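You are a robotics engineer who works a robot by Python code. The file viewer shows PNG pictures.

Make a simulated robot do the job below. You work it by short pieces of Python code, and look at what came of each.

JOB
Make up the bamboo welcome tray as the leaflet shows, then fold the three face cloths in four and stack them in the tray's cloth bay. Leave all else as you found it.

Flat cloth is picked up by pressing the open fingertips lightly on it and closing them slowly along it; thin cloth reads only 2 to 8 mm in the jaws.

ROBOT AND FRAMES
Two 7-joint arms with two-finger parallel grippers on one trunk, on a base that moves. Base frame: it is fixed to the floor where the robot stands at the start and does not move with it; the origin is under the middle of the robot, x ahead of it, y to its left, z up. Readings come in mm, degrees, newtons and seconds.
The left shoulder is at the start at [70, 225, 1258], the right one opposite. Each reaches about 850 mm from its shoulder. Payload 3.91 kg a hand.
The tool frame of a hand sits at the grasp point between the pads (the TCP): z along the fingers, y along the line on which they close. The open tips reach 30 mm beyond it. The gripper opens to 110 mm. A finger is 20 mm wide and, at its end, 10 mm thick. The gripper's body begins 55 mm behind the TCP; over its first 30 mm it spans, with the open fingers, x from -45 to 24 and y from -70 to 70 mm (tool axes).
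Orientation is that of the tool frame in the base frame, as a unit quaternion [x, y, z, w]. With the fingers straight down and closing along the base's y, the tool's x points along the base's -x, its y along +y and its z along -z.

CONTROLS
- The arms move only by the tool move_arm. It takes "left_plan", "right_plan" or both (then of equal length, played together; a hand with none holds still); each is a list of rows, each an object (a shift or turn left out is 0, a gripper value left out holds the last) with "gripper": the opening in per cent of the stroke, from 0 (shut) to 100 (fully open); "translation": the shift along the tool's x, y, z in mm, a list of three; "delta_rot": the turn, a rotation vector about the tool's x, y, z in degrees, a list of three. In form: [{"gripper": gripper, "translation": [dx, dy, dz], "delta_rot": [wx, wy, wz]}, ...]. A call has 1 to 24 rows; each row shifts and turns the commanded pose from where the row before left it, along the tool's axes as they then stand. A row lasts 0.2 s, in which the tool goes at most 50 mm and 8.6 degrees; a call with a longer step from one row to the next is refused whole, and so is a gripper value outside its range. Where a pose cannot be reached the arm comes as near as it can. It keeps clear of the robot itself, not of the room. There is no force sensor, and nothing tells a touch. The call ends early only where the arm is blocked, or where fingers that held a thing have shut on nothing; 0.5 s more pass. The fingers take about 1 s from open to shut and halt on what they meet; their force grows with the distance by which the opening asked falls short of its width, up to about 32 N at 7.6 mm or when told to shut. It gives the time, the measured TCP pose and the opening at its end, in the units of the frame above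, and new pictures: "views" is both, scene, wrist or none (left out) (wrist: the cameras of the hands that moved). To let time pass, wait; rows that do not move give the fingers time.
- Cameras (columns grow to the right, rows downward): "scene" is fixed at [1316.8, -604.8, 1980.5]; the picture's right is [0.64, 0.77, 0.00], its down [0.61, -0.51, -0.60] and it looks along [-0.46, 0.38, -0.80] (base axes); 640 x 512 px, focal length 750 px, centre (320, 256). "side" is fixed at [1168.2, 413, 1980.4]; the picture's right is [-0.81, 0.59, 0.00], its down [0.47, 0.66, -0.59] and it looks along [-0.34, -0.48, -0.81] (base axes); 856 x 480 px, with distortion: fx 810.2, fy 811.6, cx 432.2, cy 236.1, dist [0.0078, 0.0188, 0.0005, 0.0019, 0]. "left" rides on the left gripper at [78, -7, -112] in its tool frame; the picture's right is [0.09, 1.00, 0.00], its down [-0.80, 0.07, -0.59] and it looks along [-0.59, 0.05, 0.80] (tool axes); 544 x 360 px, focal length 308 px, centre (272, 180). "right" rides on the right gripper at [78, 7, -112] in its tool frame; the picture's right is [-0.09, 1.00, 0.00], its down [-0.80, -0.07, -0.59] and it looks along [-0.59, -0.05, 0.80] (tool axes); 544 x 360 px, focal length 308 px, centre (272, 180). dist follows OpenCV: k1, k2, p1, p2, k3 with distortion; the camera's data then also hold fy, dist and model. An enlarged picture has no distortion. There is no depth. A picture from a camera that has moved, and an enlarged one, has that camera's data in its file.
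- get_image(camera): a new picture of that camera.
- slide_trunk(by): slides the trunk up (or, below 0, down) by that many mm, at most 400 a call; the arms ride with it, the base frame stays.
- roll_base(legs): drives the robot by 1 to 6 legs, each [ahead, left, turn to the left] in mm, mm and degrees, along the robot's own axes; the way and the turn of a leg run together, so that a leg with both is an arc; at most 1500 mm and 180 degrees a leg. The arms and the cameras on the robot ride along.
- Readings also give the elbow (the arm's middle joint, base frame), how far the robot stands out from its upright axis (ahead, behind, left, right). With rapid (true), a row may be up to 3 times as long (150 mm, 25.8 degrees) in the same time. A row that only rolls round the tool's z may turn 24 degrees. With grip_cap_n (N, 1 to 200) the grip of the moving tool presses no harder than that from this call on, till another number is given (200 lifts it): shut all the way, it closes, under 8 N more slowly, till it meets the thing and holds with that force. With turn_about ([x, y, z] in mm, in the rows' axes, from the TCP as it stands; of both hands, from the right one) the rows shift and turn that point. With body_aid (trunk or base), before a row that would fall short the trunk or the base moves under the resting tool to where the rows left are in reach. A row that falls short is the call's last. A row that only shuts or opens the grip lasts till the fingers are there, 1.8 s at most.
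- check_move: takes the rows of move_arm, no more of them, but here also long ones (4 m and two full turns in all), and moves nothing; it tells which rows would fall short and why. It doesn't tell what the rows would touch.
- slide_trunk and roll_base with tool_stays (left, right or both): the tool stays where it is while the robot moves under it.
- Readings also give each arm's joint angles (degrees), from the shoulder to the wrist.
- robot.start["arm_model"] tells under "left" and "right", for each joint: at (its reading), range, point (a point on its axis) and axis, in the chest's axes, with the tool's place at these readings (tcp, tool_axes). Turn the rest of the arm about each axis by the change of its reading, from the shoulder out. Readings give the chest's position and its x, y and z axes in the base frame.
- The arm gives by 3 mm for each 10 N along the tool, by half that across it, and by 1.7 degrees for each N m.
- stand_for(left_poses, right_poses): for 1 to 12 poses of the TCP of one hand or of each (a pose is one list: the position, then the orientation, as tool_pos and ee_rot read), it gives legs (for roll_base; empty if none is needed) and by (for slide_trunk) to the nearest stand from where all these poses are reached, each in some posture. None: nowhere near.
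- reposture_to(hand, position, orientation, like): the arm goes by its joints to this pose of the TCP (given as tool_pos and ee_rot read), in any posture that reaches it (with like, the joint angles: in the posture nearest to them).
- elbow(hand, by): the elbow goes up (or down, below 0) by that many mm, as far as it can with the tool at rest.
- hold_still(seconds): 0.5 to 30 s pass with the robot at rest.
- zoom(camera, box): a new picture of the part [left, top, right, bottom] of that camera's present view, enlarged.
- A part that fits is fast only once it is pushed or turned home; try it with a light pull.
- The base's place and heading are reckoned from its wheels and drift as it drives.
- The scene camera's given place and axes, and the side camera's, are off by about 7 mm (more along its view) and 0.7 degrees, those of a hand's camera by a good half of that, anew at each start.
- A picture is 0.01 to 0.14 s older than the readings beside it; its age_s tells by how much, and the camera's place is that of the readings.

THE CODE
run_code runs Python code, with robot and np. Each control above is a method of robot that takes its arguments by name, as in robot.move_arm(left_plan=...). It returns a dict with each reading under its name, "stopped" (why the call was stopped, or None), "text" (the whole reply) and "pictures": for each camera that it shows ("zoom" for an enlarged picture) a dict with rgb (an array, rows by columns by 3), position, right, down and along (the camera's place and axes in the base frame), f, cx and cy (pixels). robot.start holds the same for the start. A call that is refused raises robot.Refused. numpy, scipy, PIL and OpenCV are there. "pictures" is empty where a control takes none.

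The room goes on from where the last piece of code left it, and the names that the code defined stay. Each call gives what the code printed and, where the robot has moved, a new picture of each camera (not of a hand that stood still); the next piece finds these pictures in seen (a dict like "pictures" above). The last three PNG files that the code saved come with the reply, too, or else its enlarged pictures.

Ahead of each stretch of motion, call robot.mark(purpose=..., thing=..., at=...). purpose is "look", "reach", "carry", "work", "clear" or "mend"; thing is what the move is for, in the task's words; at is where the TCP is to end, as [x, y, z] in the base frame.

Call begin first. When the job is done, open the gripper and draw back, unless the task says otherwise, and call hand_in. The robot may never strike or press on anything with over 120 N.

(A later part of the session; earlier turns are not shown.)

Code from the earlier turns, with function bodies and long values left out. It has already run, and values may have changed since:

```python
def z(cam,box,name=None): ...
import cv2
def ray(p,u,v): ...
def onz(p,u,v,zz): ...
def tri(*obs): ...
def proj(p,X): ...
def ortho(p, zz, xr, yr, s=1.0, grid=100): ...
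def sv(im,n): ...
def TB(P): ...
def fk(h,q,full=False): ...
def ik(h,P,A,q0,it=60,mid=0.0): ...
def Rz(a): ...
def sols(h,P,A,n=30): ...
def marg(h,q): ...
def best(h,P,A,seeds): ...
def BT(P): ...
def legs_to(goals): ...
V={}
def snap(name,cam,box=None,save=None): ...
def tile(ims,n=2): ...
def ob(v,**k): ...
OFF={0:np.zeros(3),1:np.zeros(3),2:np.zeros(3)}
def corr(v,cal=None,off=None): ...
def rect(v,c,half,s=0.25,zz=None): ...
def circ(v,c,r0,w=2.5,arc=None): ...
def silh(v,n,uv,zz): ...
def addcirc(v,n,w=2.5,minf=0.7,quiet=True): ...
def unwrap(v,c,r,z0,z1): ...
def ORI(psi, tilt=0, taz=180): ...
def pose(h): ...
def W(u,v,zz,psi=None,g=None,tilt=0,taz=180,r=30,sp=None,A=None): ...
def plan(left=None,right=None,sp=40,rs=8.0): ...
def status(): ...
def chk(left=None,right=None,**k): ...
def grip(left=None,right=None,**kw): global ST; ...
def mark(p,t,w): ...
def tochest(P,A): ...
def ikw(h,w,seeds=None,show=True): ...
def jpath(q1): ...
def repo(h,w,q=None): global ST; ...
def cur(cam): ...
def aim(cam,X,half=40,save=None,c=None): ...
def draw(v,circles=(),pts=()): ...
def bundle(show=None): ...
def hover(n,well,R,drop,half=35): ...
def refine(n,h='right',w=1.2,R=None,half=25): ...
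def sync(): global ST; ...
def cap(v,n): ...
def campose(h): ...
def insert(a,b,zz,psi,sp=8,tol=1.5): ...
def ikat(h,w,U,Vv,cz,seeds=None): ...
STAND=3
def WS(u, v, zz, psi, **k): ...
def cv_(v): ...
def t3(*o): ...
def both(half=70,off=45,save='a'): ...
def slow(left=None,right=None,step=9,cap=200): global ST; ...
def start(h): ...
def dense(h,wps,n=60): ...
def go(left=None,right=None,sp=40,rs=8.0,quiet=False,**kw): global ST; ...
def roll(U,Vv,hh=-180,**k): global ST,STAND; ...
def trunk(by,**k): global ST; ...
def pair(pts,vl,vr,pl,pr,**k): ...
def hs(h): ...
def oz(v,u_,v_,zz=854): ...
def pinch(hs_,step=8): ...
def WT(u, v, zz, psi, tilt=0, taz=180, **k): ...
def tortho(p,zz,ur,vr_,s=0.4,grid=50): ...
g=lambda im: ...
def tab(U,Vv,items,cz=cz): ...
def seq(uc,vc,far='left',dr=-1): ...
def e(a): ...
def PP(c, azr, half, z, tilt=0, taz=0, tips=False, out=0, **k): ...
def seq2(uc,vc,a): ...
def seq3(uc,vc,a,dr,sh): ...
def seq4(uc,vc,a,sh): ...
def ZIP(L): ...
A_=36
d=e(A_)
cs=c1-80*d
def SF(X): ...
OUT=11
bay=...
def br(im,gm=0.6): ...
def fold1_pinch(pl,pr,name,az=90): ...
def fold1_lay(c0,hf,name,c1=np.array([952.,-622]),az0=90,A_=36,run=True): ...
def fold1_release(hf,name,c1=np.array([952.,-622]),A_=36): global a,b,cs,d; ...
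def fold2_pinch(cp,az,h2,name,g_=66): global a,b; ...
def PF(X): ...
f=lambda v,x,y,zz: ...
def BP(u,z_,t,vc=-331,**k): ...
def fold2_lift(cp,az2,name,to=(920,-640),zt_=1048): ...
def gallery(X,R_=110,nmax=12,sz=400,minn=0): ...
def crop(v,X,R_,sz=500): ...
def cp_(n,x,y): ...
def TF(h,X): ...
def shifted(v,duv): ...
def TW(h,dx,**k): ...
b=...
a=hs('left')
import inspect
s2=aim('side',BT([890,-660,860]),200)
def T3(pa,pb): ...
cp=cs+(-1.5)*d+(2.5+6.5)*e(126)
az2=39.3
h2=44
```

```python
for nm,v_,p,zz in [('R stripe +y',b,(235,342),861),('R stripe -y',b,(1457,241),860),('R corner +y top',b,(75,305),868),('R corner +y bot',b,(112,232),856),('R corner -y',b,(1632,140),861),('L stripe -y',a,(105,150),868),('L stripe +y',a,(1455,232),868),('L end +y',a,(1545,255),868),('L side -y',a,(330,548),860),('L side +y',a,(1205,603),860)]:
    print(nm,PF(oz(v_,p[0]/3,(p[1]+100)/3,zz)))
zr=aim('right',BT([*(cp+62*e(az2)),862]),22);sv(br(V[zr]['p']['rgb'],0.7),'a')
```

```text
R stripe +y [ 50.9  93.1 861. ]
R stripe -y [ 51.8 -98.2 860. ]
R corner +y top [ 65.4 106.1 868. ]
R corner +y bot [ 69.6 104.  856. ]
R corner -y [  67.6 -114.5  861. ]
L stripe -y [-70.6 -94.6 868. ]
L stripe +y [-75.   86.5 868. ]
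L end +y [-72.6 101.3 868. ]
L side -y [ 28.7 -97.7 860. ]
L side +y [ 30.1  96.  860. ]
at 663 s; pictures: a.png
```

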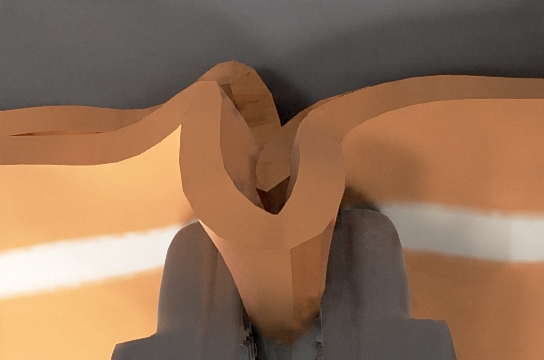

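```python
fold2_lift(cp,az2,'orange face cloth',to=(900,-640),zt_=1054)
l=hs('left');r_=hs('right');s2=aim('side',BT([900,-640,990]),150);s1=aim('scene',BT([900,-640,990]),150)
sv(tile([V[s2]['p']['rgb'],V[s1]['p']['rgb']]),'a');print(l,r_,s2,s1);status()
```

```text
17 rows: every row is in reach
left 17 rows, err [-0.5  0.8  0.5] w 9.0
right 17 rows, err [ 0.3  0.2 -0.2] w 7.5
v340 v341 v342 v343
left [ 903.6 -688.9 1083.7] psi 270.0 tilt 13.4 w 9.0 [  92.   32. -106.  116.  -64.  -12.   81.] elb [  976. -1012.  1417.]
right [ 904.4 -590.1 1083. ] psi 90.0 tilt 13.6 w 7.5 [ 81.  36. -95. 116. -71. -17.  77.] elb [ 988. -258. 1374.]
t 667.1 stopped None
at 667 s; pictures: scene, right, left, side, a.png
```

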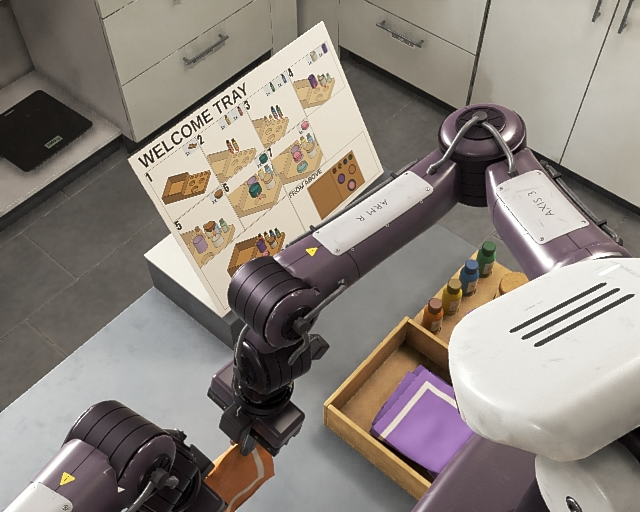

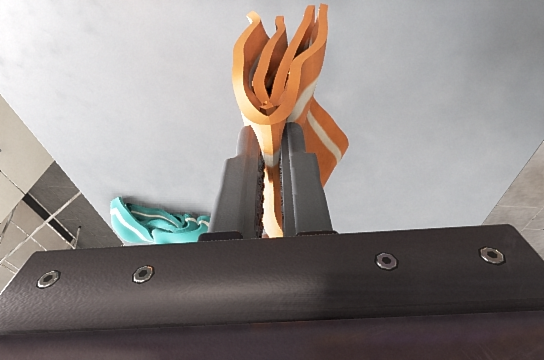

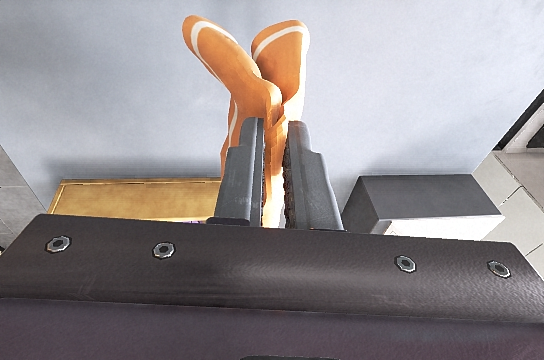

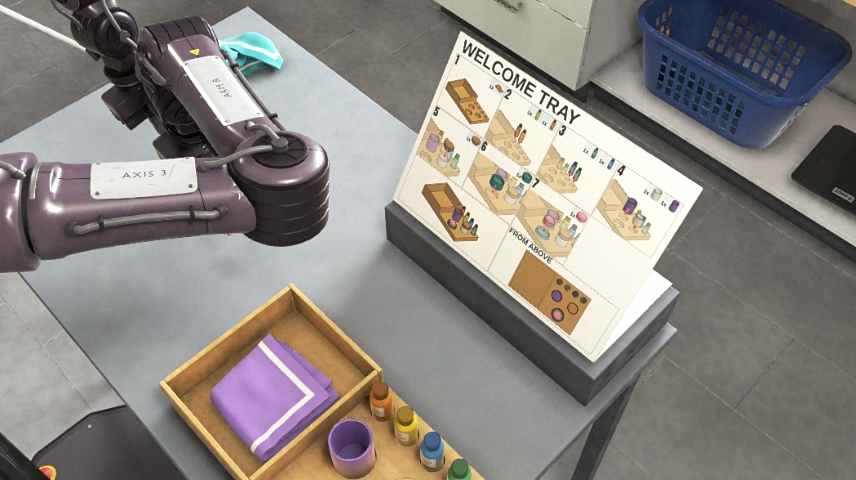

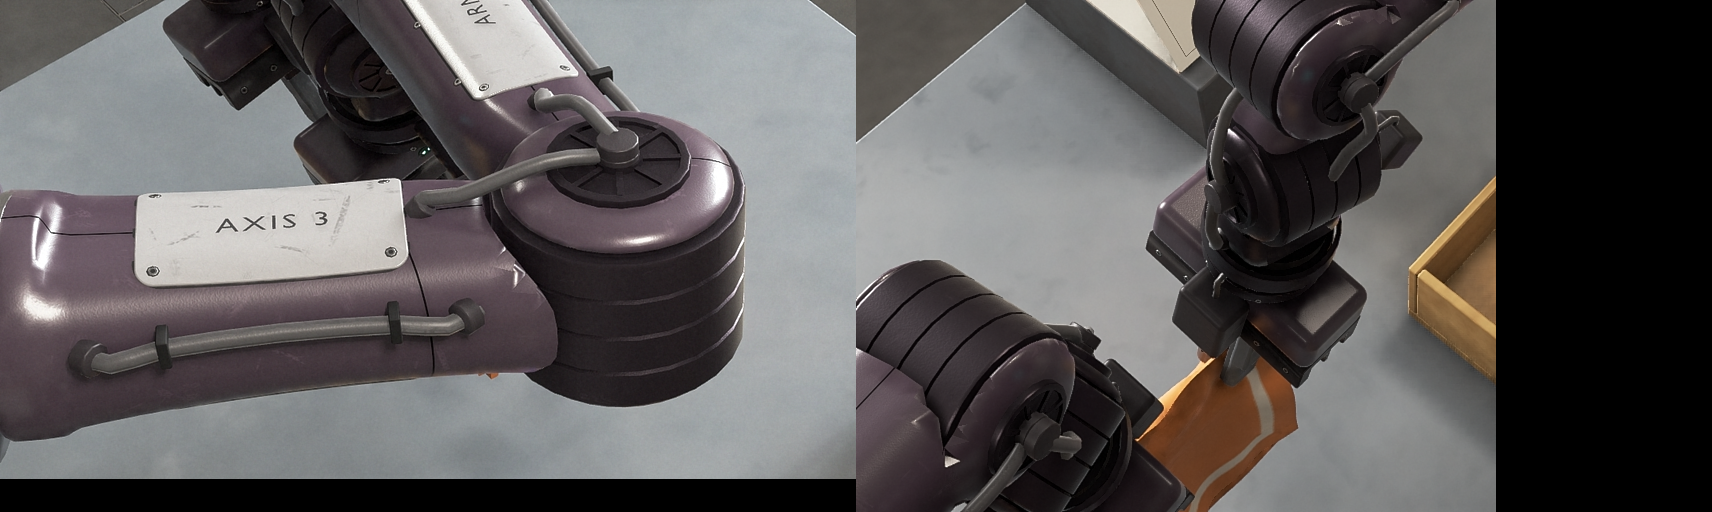

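```python
mark('carry','orange face cloth',BT([1012,-327,1083]))
roll(1420,-335)
l=hs('left');r_=hs('right');s2=aim('side',BT([1020,-330,940]),170);s1=aim('scene',BT([1020,-330,940]),170)
sv(tile([V[s2]['p']['rgb'],V[s1]['p']['rgb']]),'a');sv(cv2.resize(tile([V[l]['p']['rgb'][:260],V[r_]['p']['rgb'][:260]],1),None,fx=2.5,fy=2.5,interpolation=cv2.INTER_CUBIC),'b');print(l,r_,s2,s1);status();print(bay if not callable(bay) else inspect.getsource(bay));print(OFF[STAND])
```

```text
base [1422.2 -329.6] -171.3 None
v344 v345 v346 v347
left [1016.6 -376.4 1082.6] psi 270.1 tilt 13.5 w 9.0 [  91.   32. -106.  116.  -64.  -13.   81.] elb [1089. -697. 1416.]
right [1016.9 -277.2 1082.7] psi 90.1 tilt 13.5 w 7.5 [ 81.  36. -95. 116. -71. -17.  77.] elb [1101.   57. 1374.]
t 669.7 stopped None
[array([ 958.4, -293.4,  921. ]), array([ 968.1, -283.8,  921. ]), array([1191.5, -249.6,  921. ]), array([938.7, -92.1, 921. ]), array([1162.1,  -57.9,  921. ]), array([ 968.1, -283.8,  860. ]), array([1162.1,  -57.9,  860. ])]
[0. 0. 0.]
at 670 s; pictures: scene, right, left, side, a.png, b.png
```

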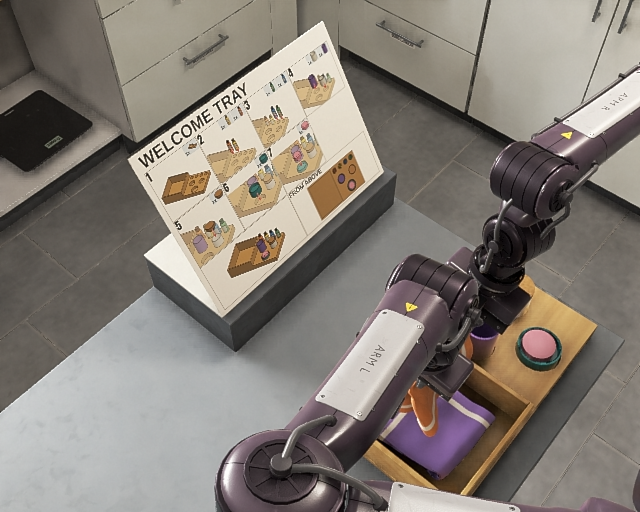

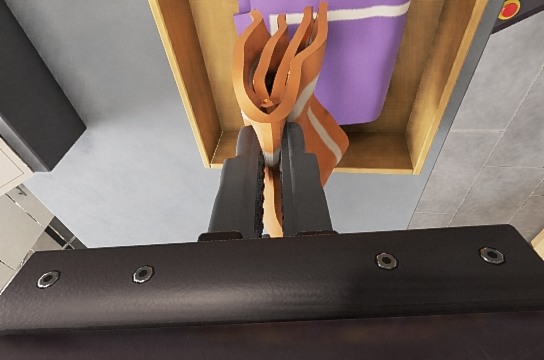

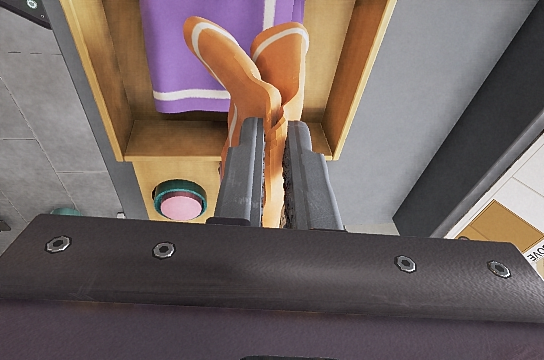

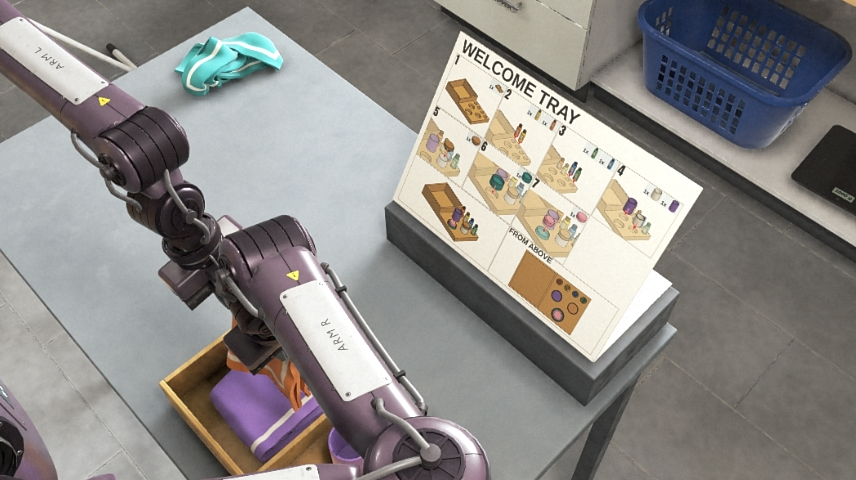

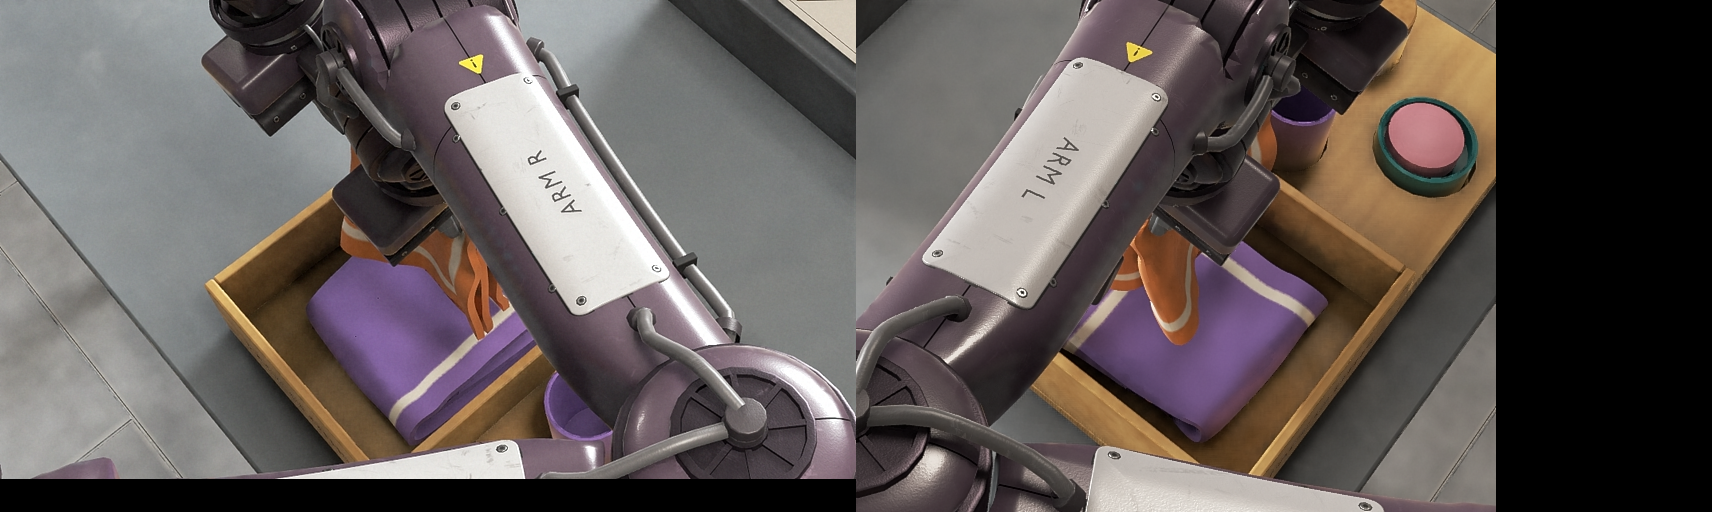

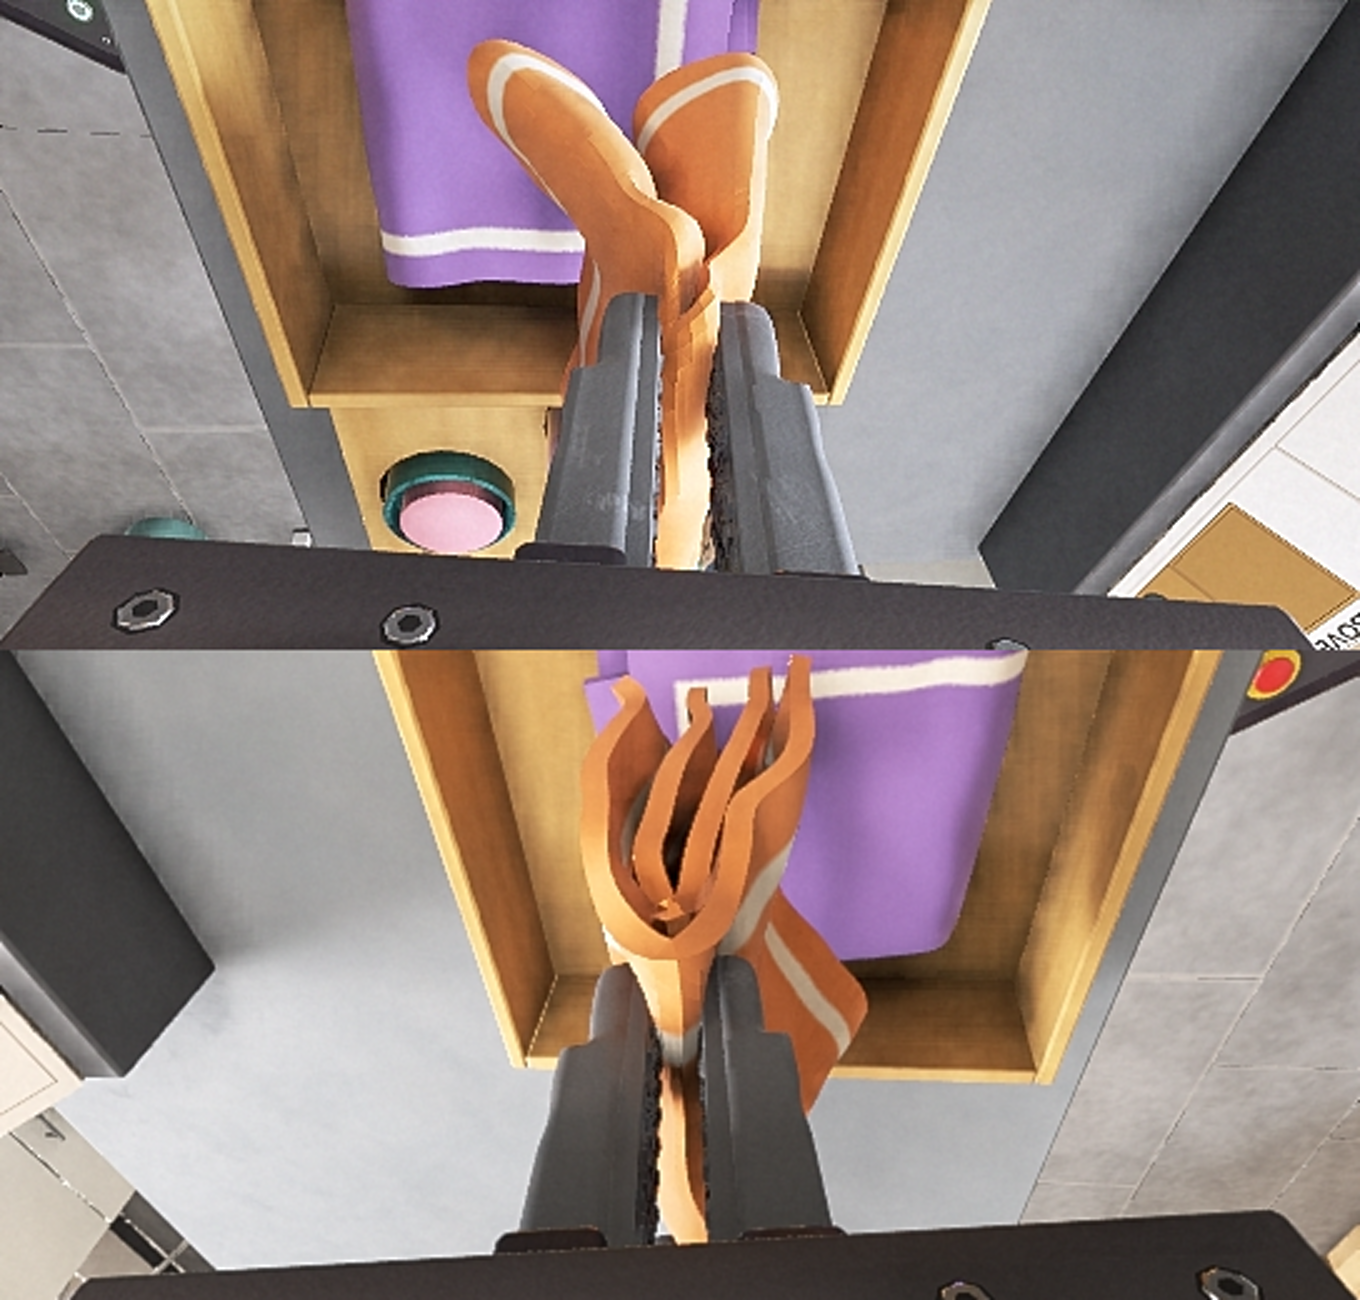

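```python
L_=lambda x,y:(l,x/2.5,y/2.5);R_=lambda x,y:(r_,x/2.5,(y-650)/2.5)
print('bay outer',oz(*L_(292,407),921),oz(*L_(838,404),921),oz(*R_(515,1066),921),oz(*R_(1050,1083),921))
print('bay stored',[TB(x).round() for x in bay])
print('bottom foot crease side',t3(L_(480,45),(s1,324,345),R_(868,1005)),t3(L_(480,45),(s1,324,345)))
print('open feet', t3(R_(797,658),(s2,487,337)))
for nm,p in [('purple crease +v',L_(390,285)),('purple crease mid',L_(348,0)),('purple crease -v',R_(945,945)),('purple far bottom',L_(757,30)),('purple far +v',R_(586,680)),('stripe corner',R_(676,682))]:
    print(nm,oz(*p,870),oz(*p,880))
print(t3(R_(676,682),('v342',*proj(cv_('v342'),BT([990,-275,880]))[0])))
im=[tortho(cv_(n),875,(890,1170),(-460,-200),s=0.5) for n in (l,r_)]
p=seen['side'] if False else None
sv(tile(im),'a')
```

```text
bay outer [1145.9 -227.   921. ] [ 905.4 -224.2  921. ] [ 903.5 -433.   921. ] [1144.5 -436.9  921. ]
bay stored [array([ 903., -435.,  921.]), array([ 914., -427.,  921.]), array([1140., -427.,  921.]), array([ 914., -233.,  921.]), array([1140., -233.,  921.]), array([ 914., -427.,  860.]), array([1140., -233.,  860.])]
bottom foot crease side (array([1058.5, -379.8,  937.8]), np.float64(3.7)) (array([1056.3, -376.8,  929.9]), np.float64(1.7))
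open feet (array([1032. , -254.2,  942.4]), np.float64(2.6))
purple crease +v [1108.6 -252.5  870. ] [1106.2 -259.7  880. ]
purple crease mid [1103.  -368.3  870. ] [1100.8 -371.6  880. ]
purple crease -v [1100.8 -401.3  870. ] [1098.6 -394.   880. ]
purple far bottom [ 960.4 -367.3  870. ] [ 963.  -370.6  880. ]
purple far +v [ 955.7 -282.6  870. ] [ 958.4 -279.3  880. ]
stripe corner [ 989. -285.  870.] [ 990.6 -281.6  880. ]
(array([ 982.1, -294.9,  837.1]), np.float64(2.0))
at 670 s; pictures: a.png
```

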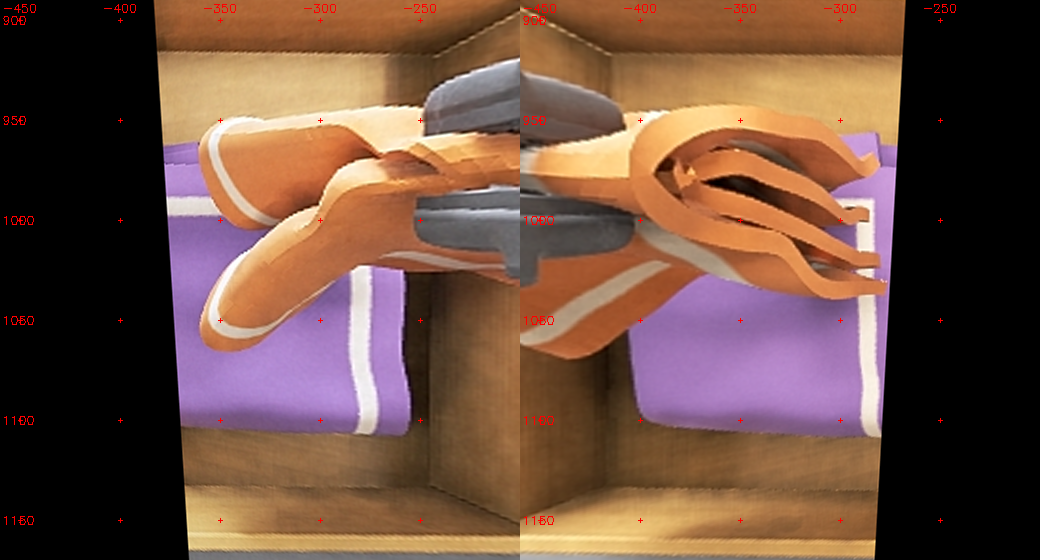

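```python
vc=-329
L=[BP(965,1040,20,vc,r=15),BP(944,1015,25,vc,r=8),BP(946,996,25,vc,r=5,sp=10),BP(978,990,25,vc,sp=12),BP(1001,979,25,vc,sp=12)]
Lw,Rw=ZIP(L)
r=chk(left=Lw,right=Rw,sp=16,rs=5)
def look4():
    global l,r_,s1,s2
    l=hs('left');r_=hs('right');s2=aim('side',BT([1020,-330,920]),130);s1=aim('scene',BT([1020,-330,920]),130)
    sv(tile([V[s2]['p']['rgb'],V[s1]['p']['rgb']]),'a');sv(cv2.resize(tile([V[l]['p']['rgb'][:260],V[r_]['p']['rgb'][:260]],1),None,fx=2.5,fy=2.5,interpolation=cv2.INTER_CUBIC),'b');print(l,r_,s2,s1)
if 'every row' in r['text']:
    mark('carry','orange face cloth',BP(1076,901,25,vc)[0])
    go(left=Lw,right=Rw,sp=16,rs=5)
    look4()
```

```text
13 rows: every row is in reach
left 13 rows, err [0.2 2.9 0.1] w 9.0
right 13 rows, err [1.3 2.8 0.2] w 7.4
v348 v349 v350 v351
at 674 s; pictures: scene, right, left, side, a.png, b.png
```

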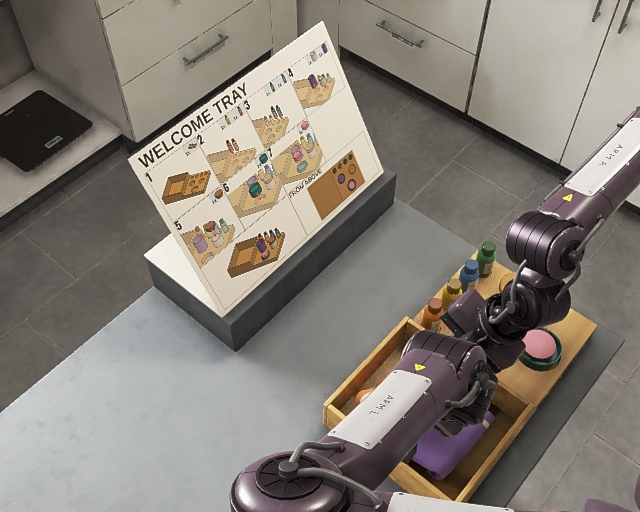

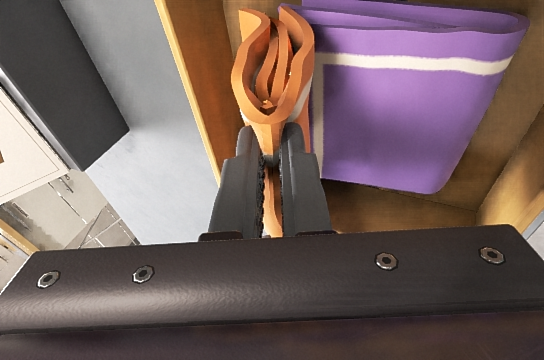

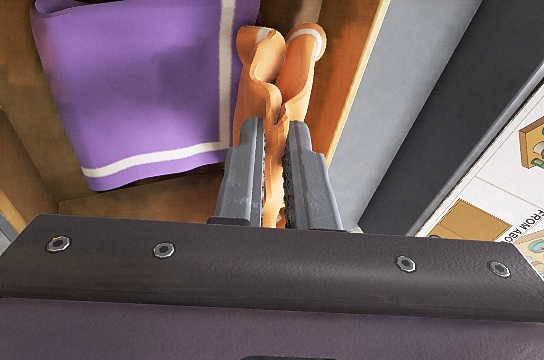

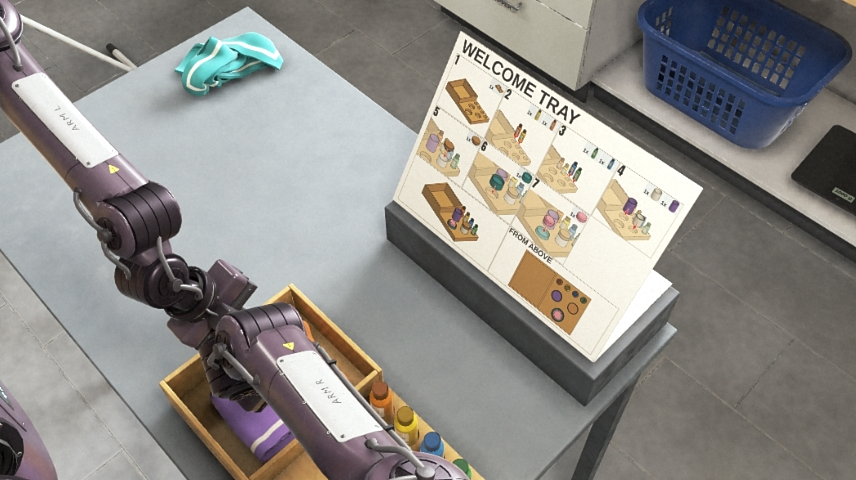

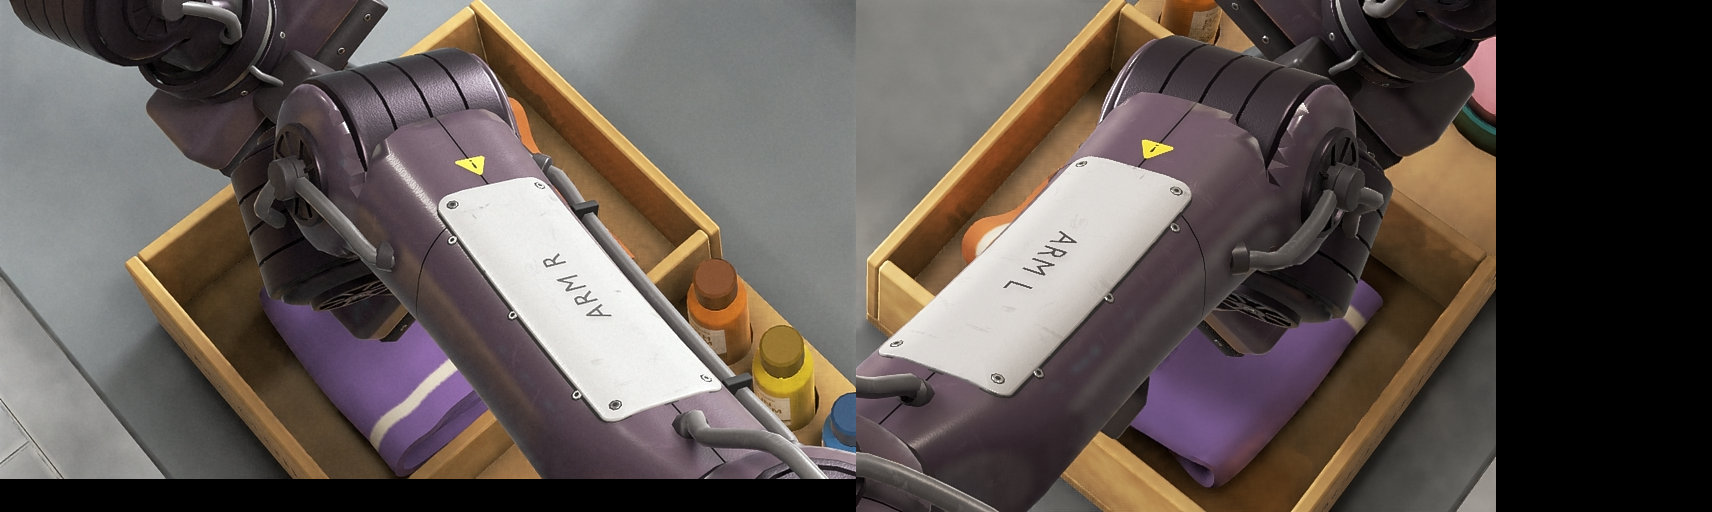

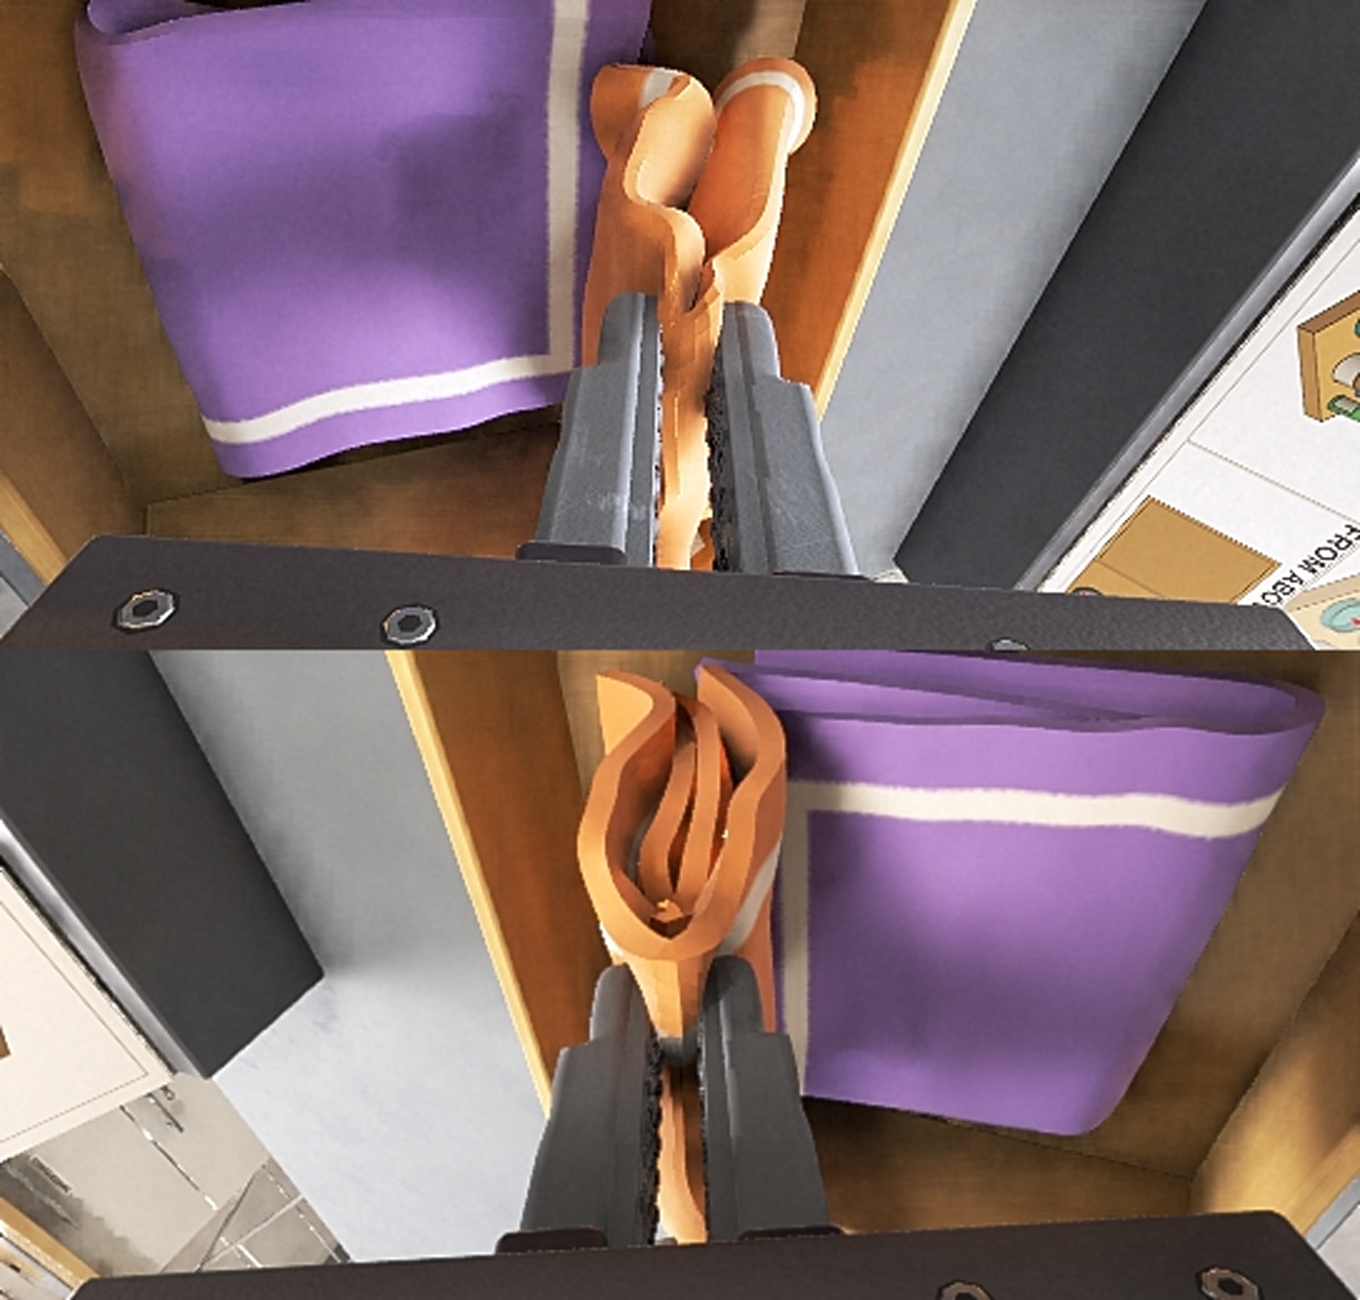

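```python
L_=lambda x,y:(l,x/2.5,y/2.5);R_=lambda x,y:(r_,x/2.5,(y-650)/2.5)
for nm,p in [('bot crease',L_(595,75)),('bot crease2',L_(700,90)),('top crease',L_(812,110)),('top crease2',L_(780,60)),('bot open',R_(700,667)),('top open',R_(600,675)),('purple far',L_(648,20)),('purple +v corner',R_(705,658)),('stripe',L_(555,30))]:
    print(nm,oz(*p,865),oz(*p,876),oz(*p,890))
print(t3(L_(790,70),(s1,964-856,245)))
za=aim('left',BT([965,-385,885]),40);zb=aim('right',BT([965,-265,885]),40)
sv(cv2.resize(tile([V[za]['p']['rgb'],V[zb]['p']['rgb']]),None,fx=1.5,fy=1.5),'a')
```

```text
bot crease [ 978.9 -376.5  865. ] [ 983. -381.  876.] [ 988.3 -386.6  890. ]
bot crease2 [ 944.  -370.8  865. ] [ 949.9 -375.5  876. ] [ 957.4 -381.5  890. ]
top crease [ 900.2 -362.2  865. ] [ 908.3 -367.3  876. ] [ 918.6 -373.9  890. ]
top crease2 [ 917.1 -378.9  865. ] [ 924.3 -383.2  876. ] [ 933.6 -388.7  890. ]
bot open [ 961.4 -259.8  865. ] [ 966.3 -256.1  876. ] [ 972.6 -251.4  890. ]
top open [ 928.4 -262.6  865. ] [ 935.  -258.7  876. ] [ 943.4 -253.9  890. ]
purple far [ 963.7 -391.   865. ] [ 968.6 -394.7  876. ] [ 974.8 -399.4  890. ]
purple +v corner [ 963.1 -257.5  865. ] [ 968.  -253.9  876. ] [ 974.2 -249.3  890. ]
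stripe [ 991.  -388.8  865. ] [ 994.5 -392.6  876. ] [ 999.  -397.5  890. ]
(array([ 923. , -380.9,  880.7]), np.float64(1.1))
at 674 s; pictures: a.png
```

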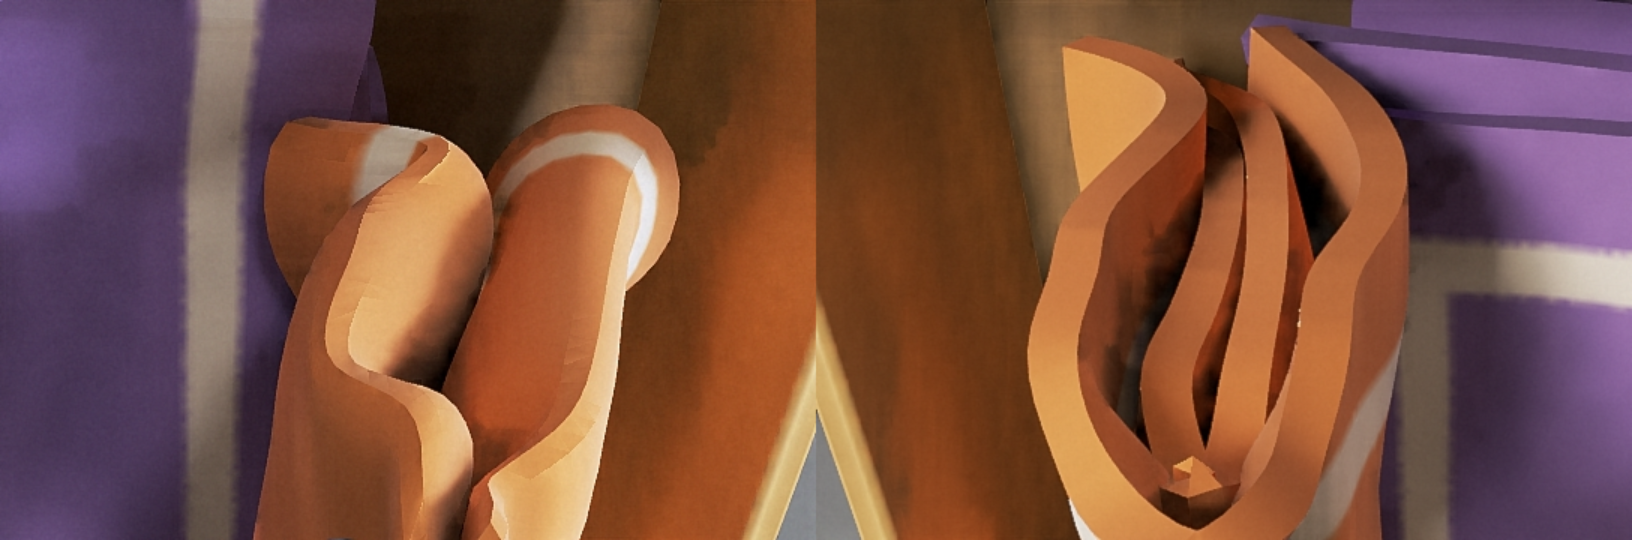

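```python
L=[BP(1030,982,25,vc,sp=12),BP(1058,970,25,vc,sp=12)]
Lw,Rw=ZIP(L)
r=chk(left=Lw,right=Rw,sp=12,rs=5)
if 'every row' in r['text']:
    go(left=Lw,right=Rw,sp=12,rs=5)
    look4()
```

```text
6 rows: every row is in reach
left 6 rows, err [ 0.5  0.9 -0.1] w 9.0
right 6 rows, err [ 0.6  1.3 -0.7] w 7.4
v354 v355 v356 v357
at 676 s; pictures: scene, right, left, side, a.png, b.png
```

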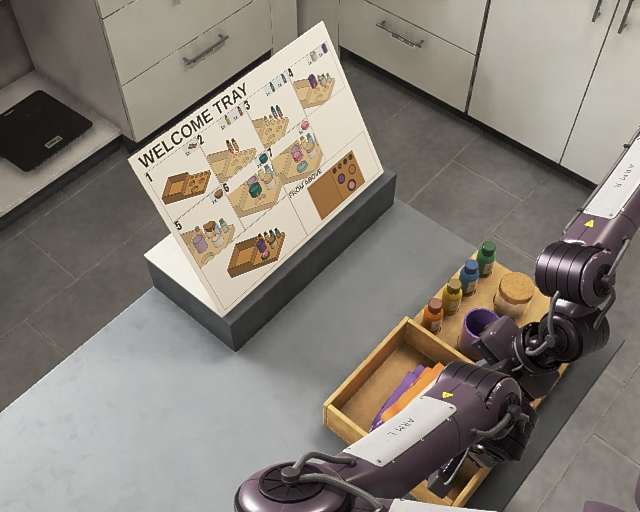

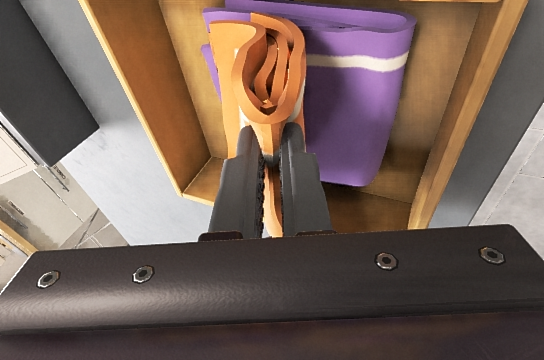

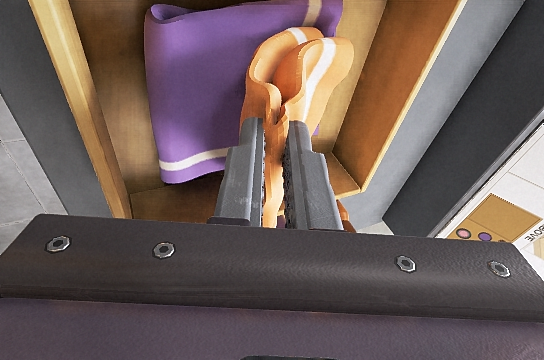

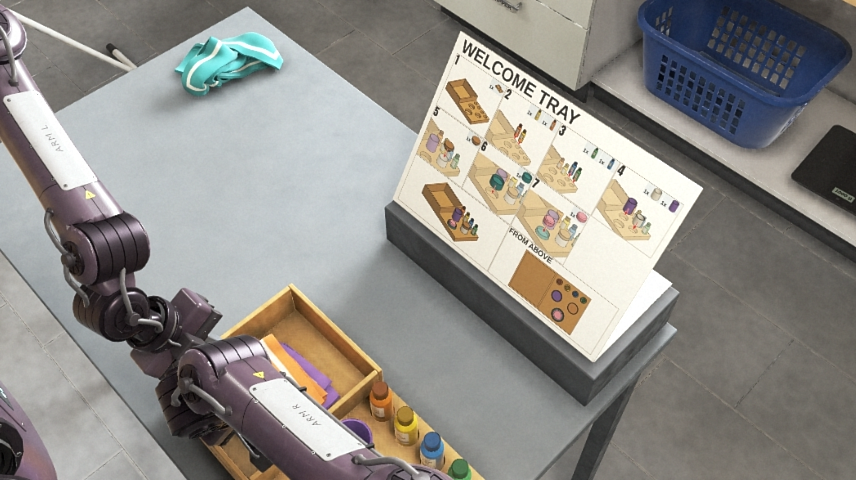

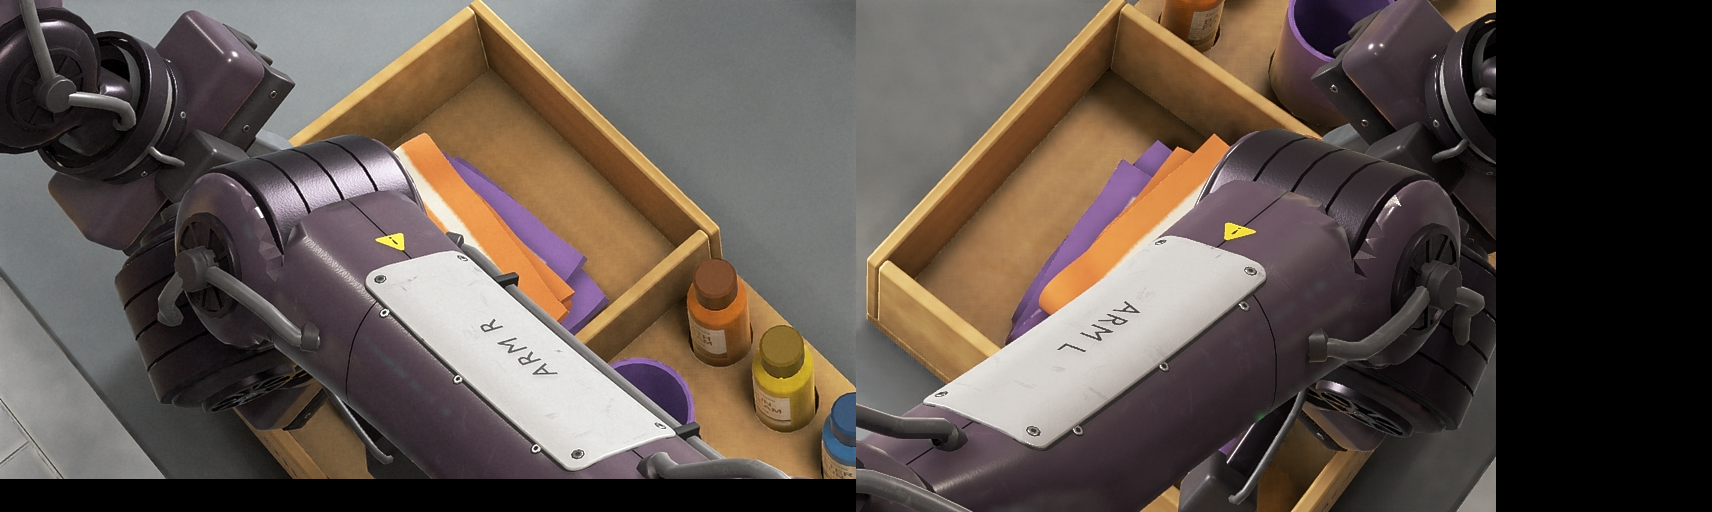

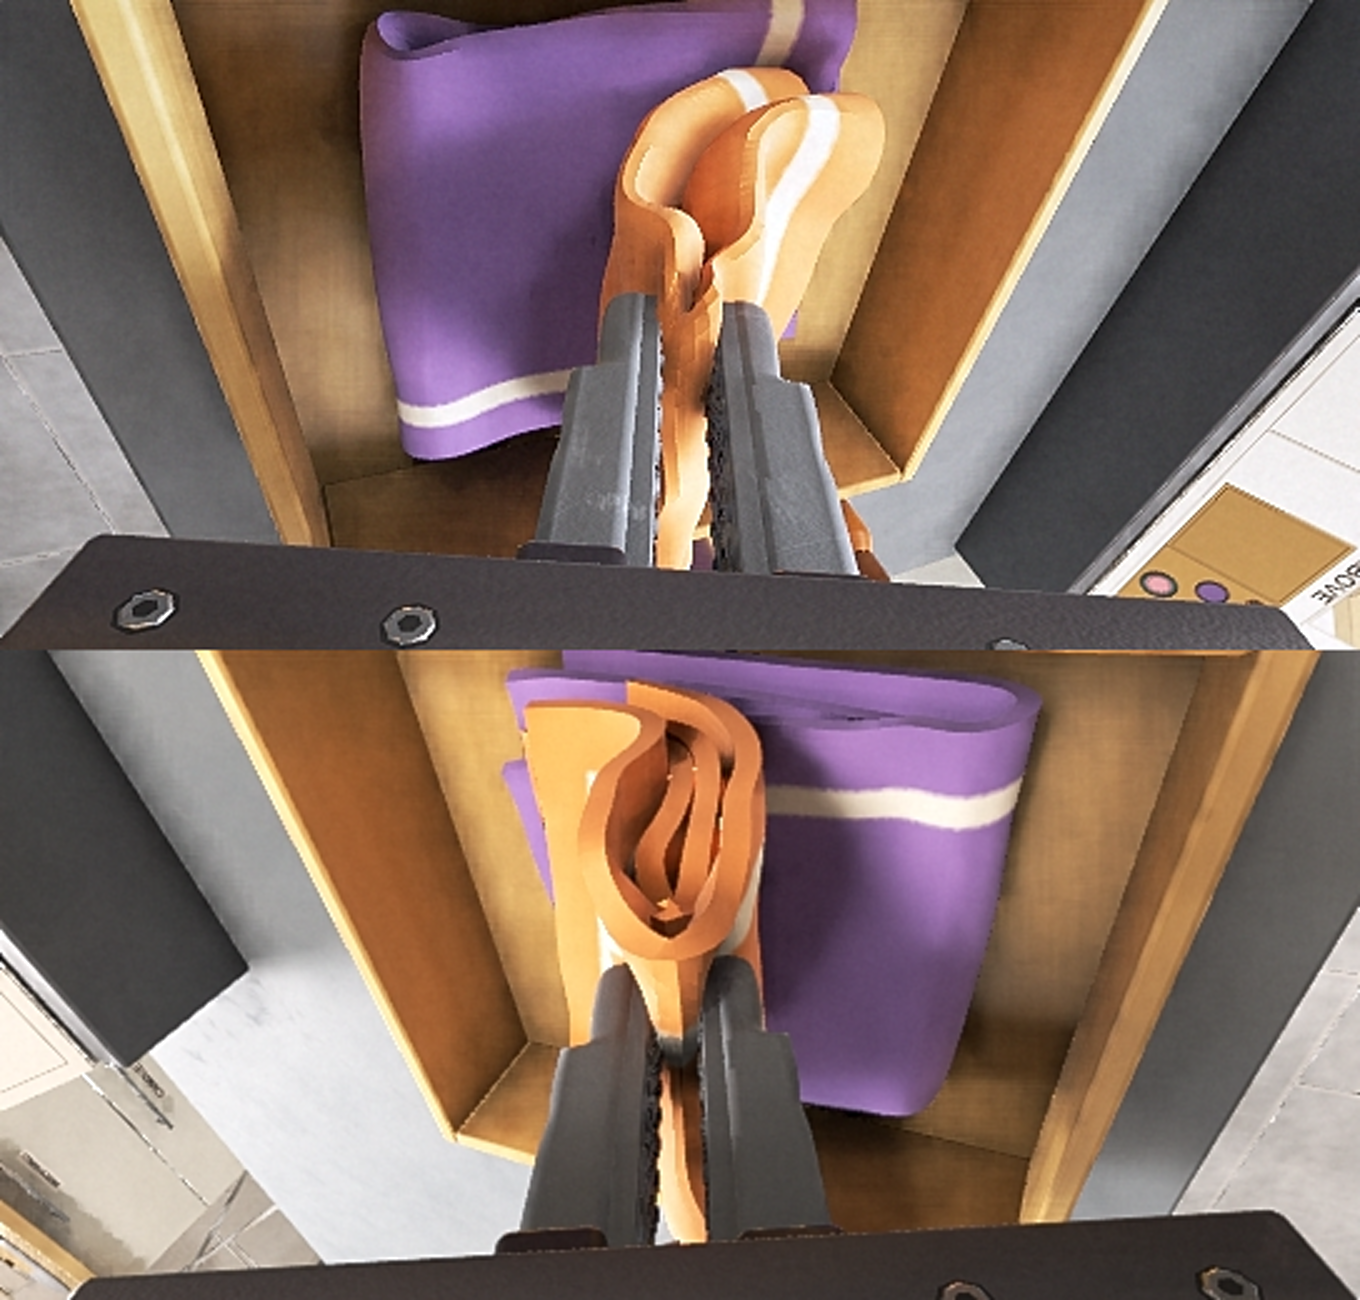

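```python
L_=lambda x,y:(l,x/2.5,y/2.5);R_=lambda x,y:(r_,x/2.5,(y-650)/2.5)
for nm,p in [('bot crease',L_(805,85)),('top crease',L_(880,110)),('bot open',R_(628,682)),('top open',R_(525,702)),('purple far',L_(856,15)),('purple crease',L_(362,80))]:
    print(nm,oz(*p,876),oz(*p,890))
L=[BP(1077,946,25,vc,sp=12),BP(1088,921,25,vc,sp=10),BP(1093,904,25,vc,sp=8)]
Lw,Rw=ZIP(L)
r=chk(left=Lw,right=Rw,sp=12,rs=5)
if 'every row' in r['text']:
    go(left=Lw,right=Rw,sp=12,rs=5)
    look4()
```

```text
bot crease [ 976.7 -380.1  876. ] [ 986.7 -386.2  890. ]
top crease [ 945.5 -370.9  876. ] [ 957.7 -377.7  890. ]
bot open [1004.5 -257.9  876. ] [1012.5 -253.   890. ]
top open [ 969.2 -264.   876. ] [ 979.7 -258.6  890. ]
purple far [ 964.9 -399.2  876. ] [ 975.8 -404.   890. ]
purple crease [1101.2 -386.5  876. ] [1102.4 -392.2  890. ]
9 rows: every row is in reach
left 9 rows, err [0.3 0.3 0.2] w 9.0
right 9 rows, err [-0.8  0.1 -0.4] w 7.4
v358 v359 v360 v361
at 679 s; pictures: scene, right, left, side, a.png, b.png
```

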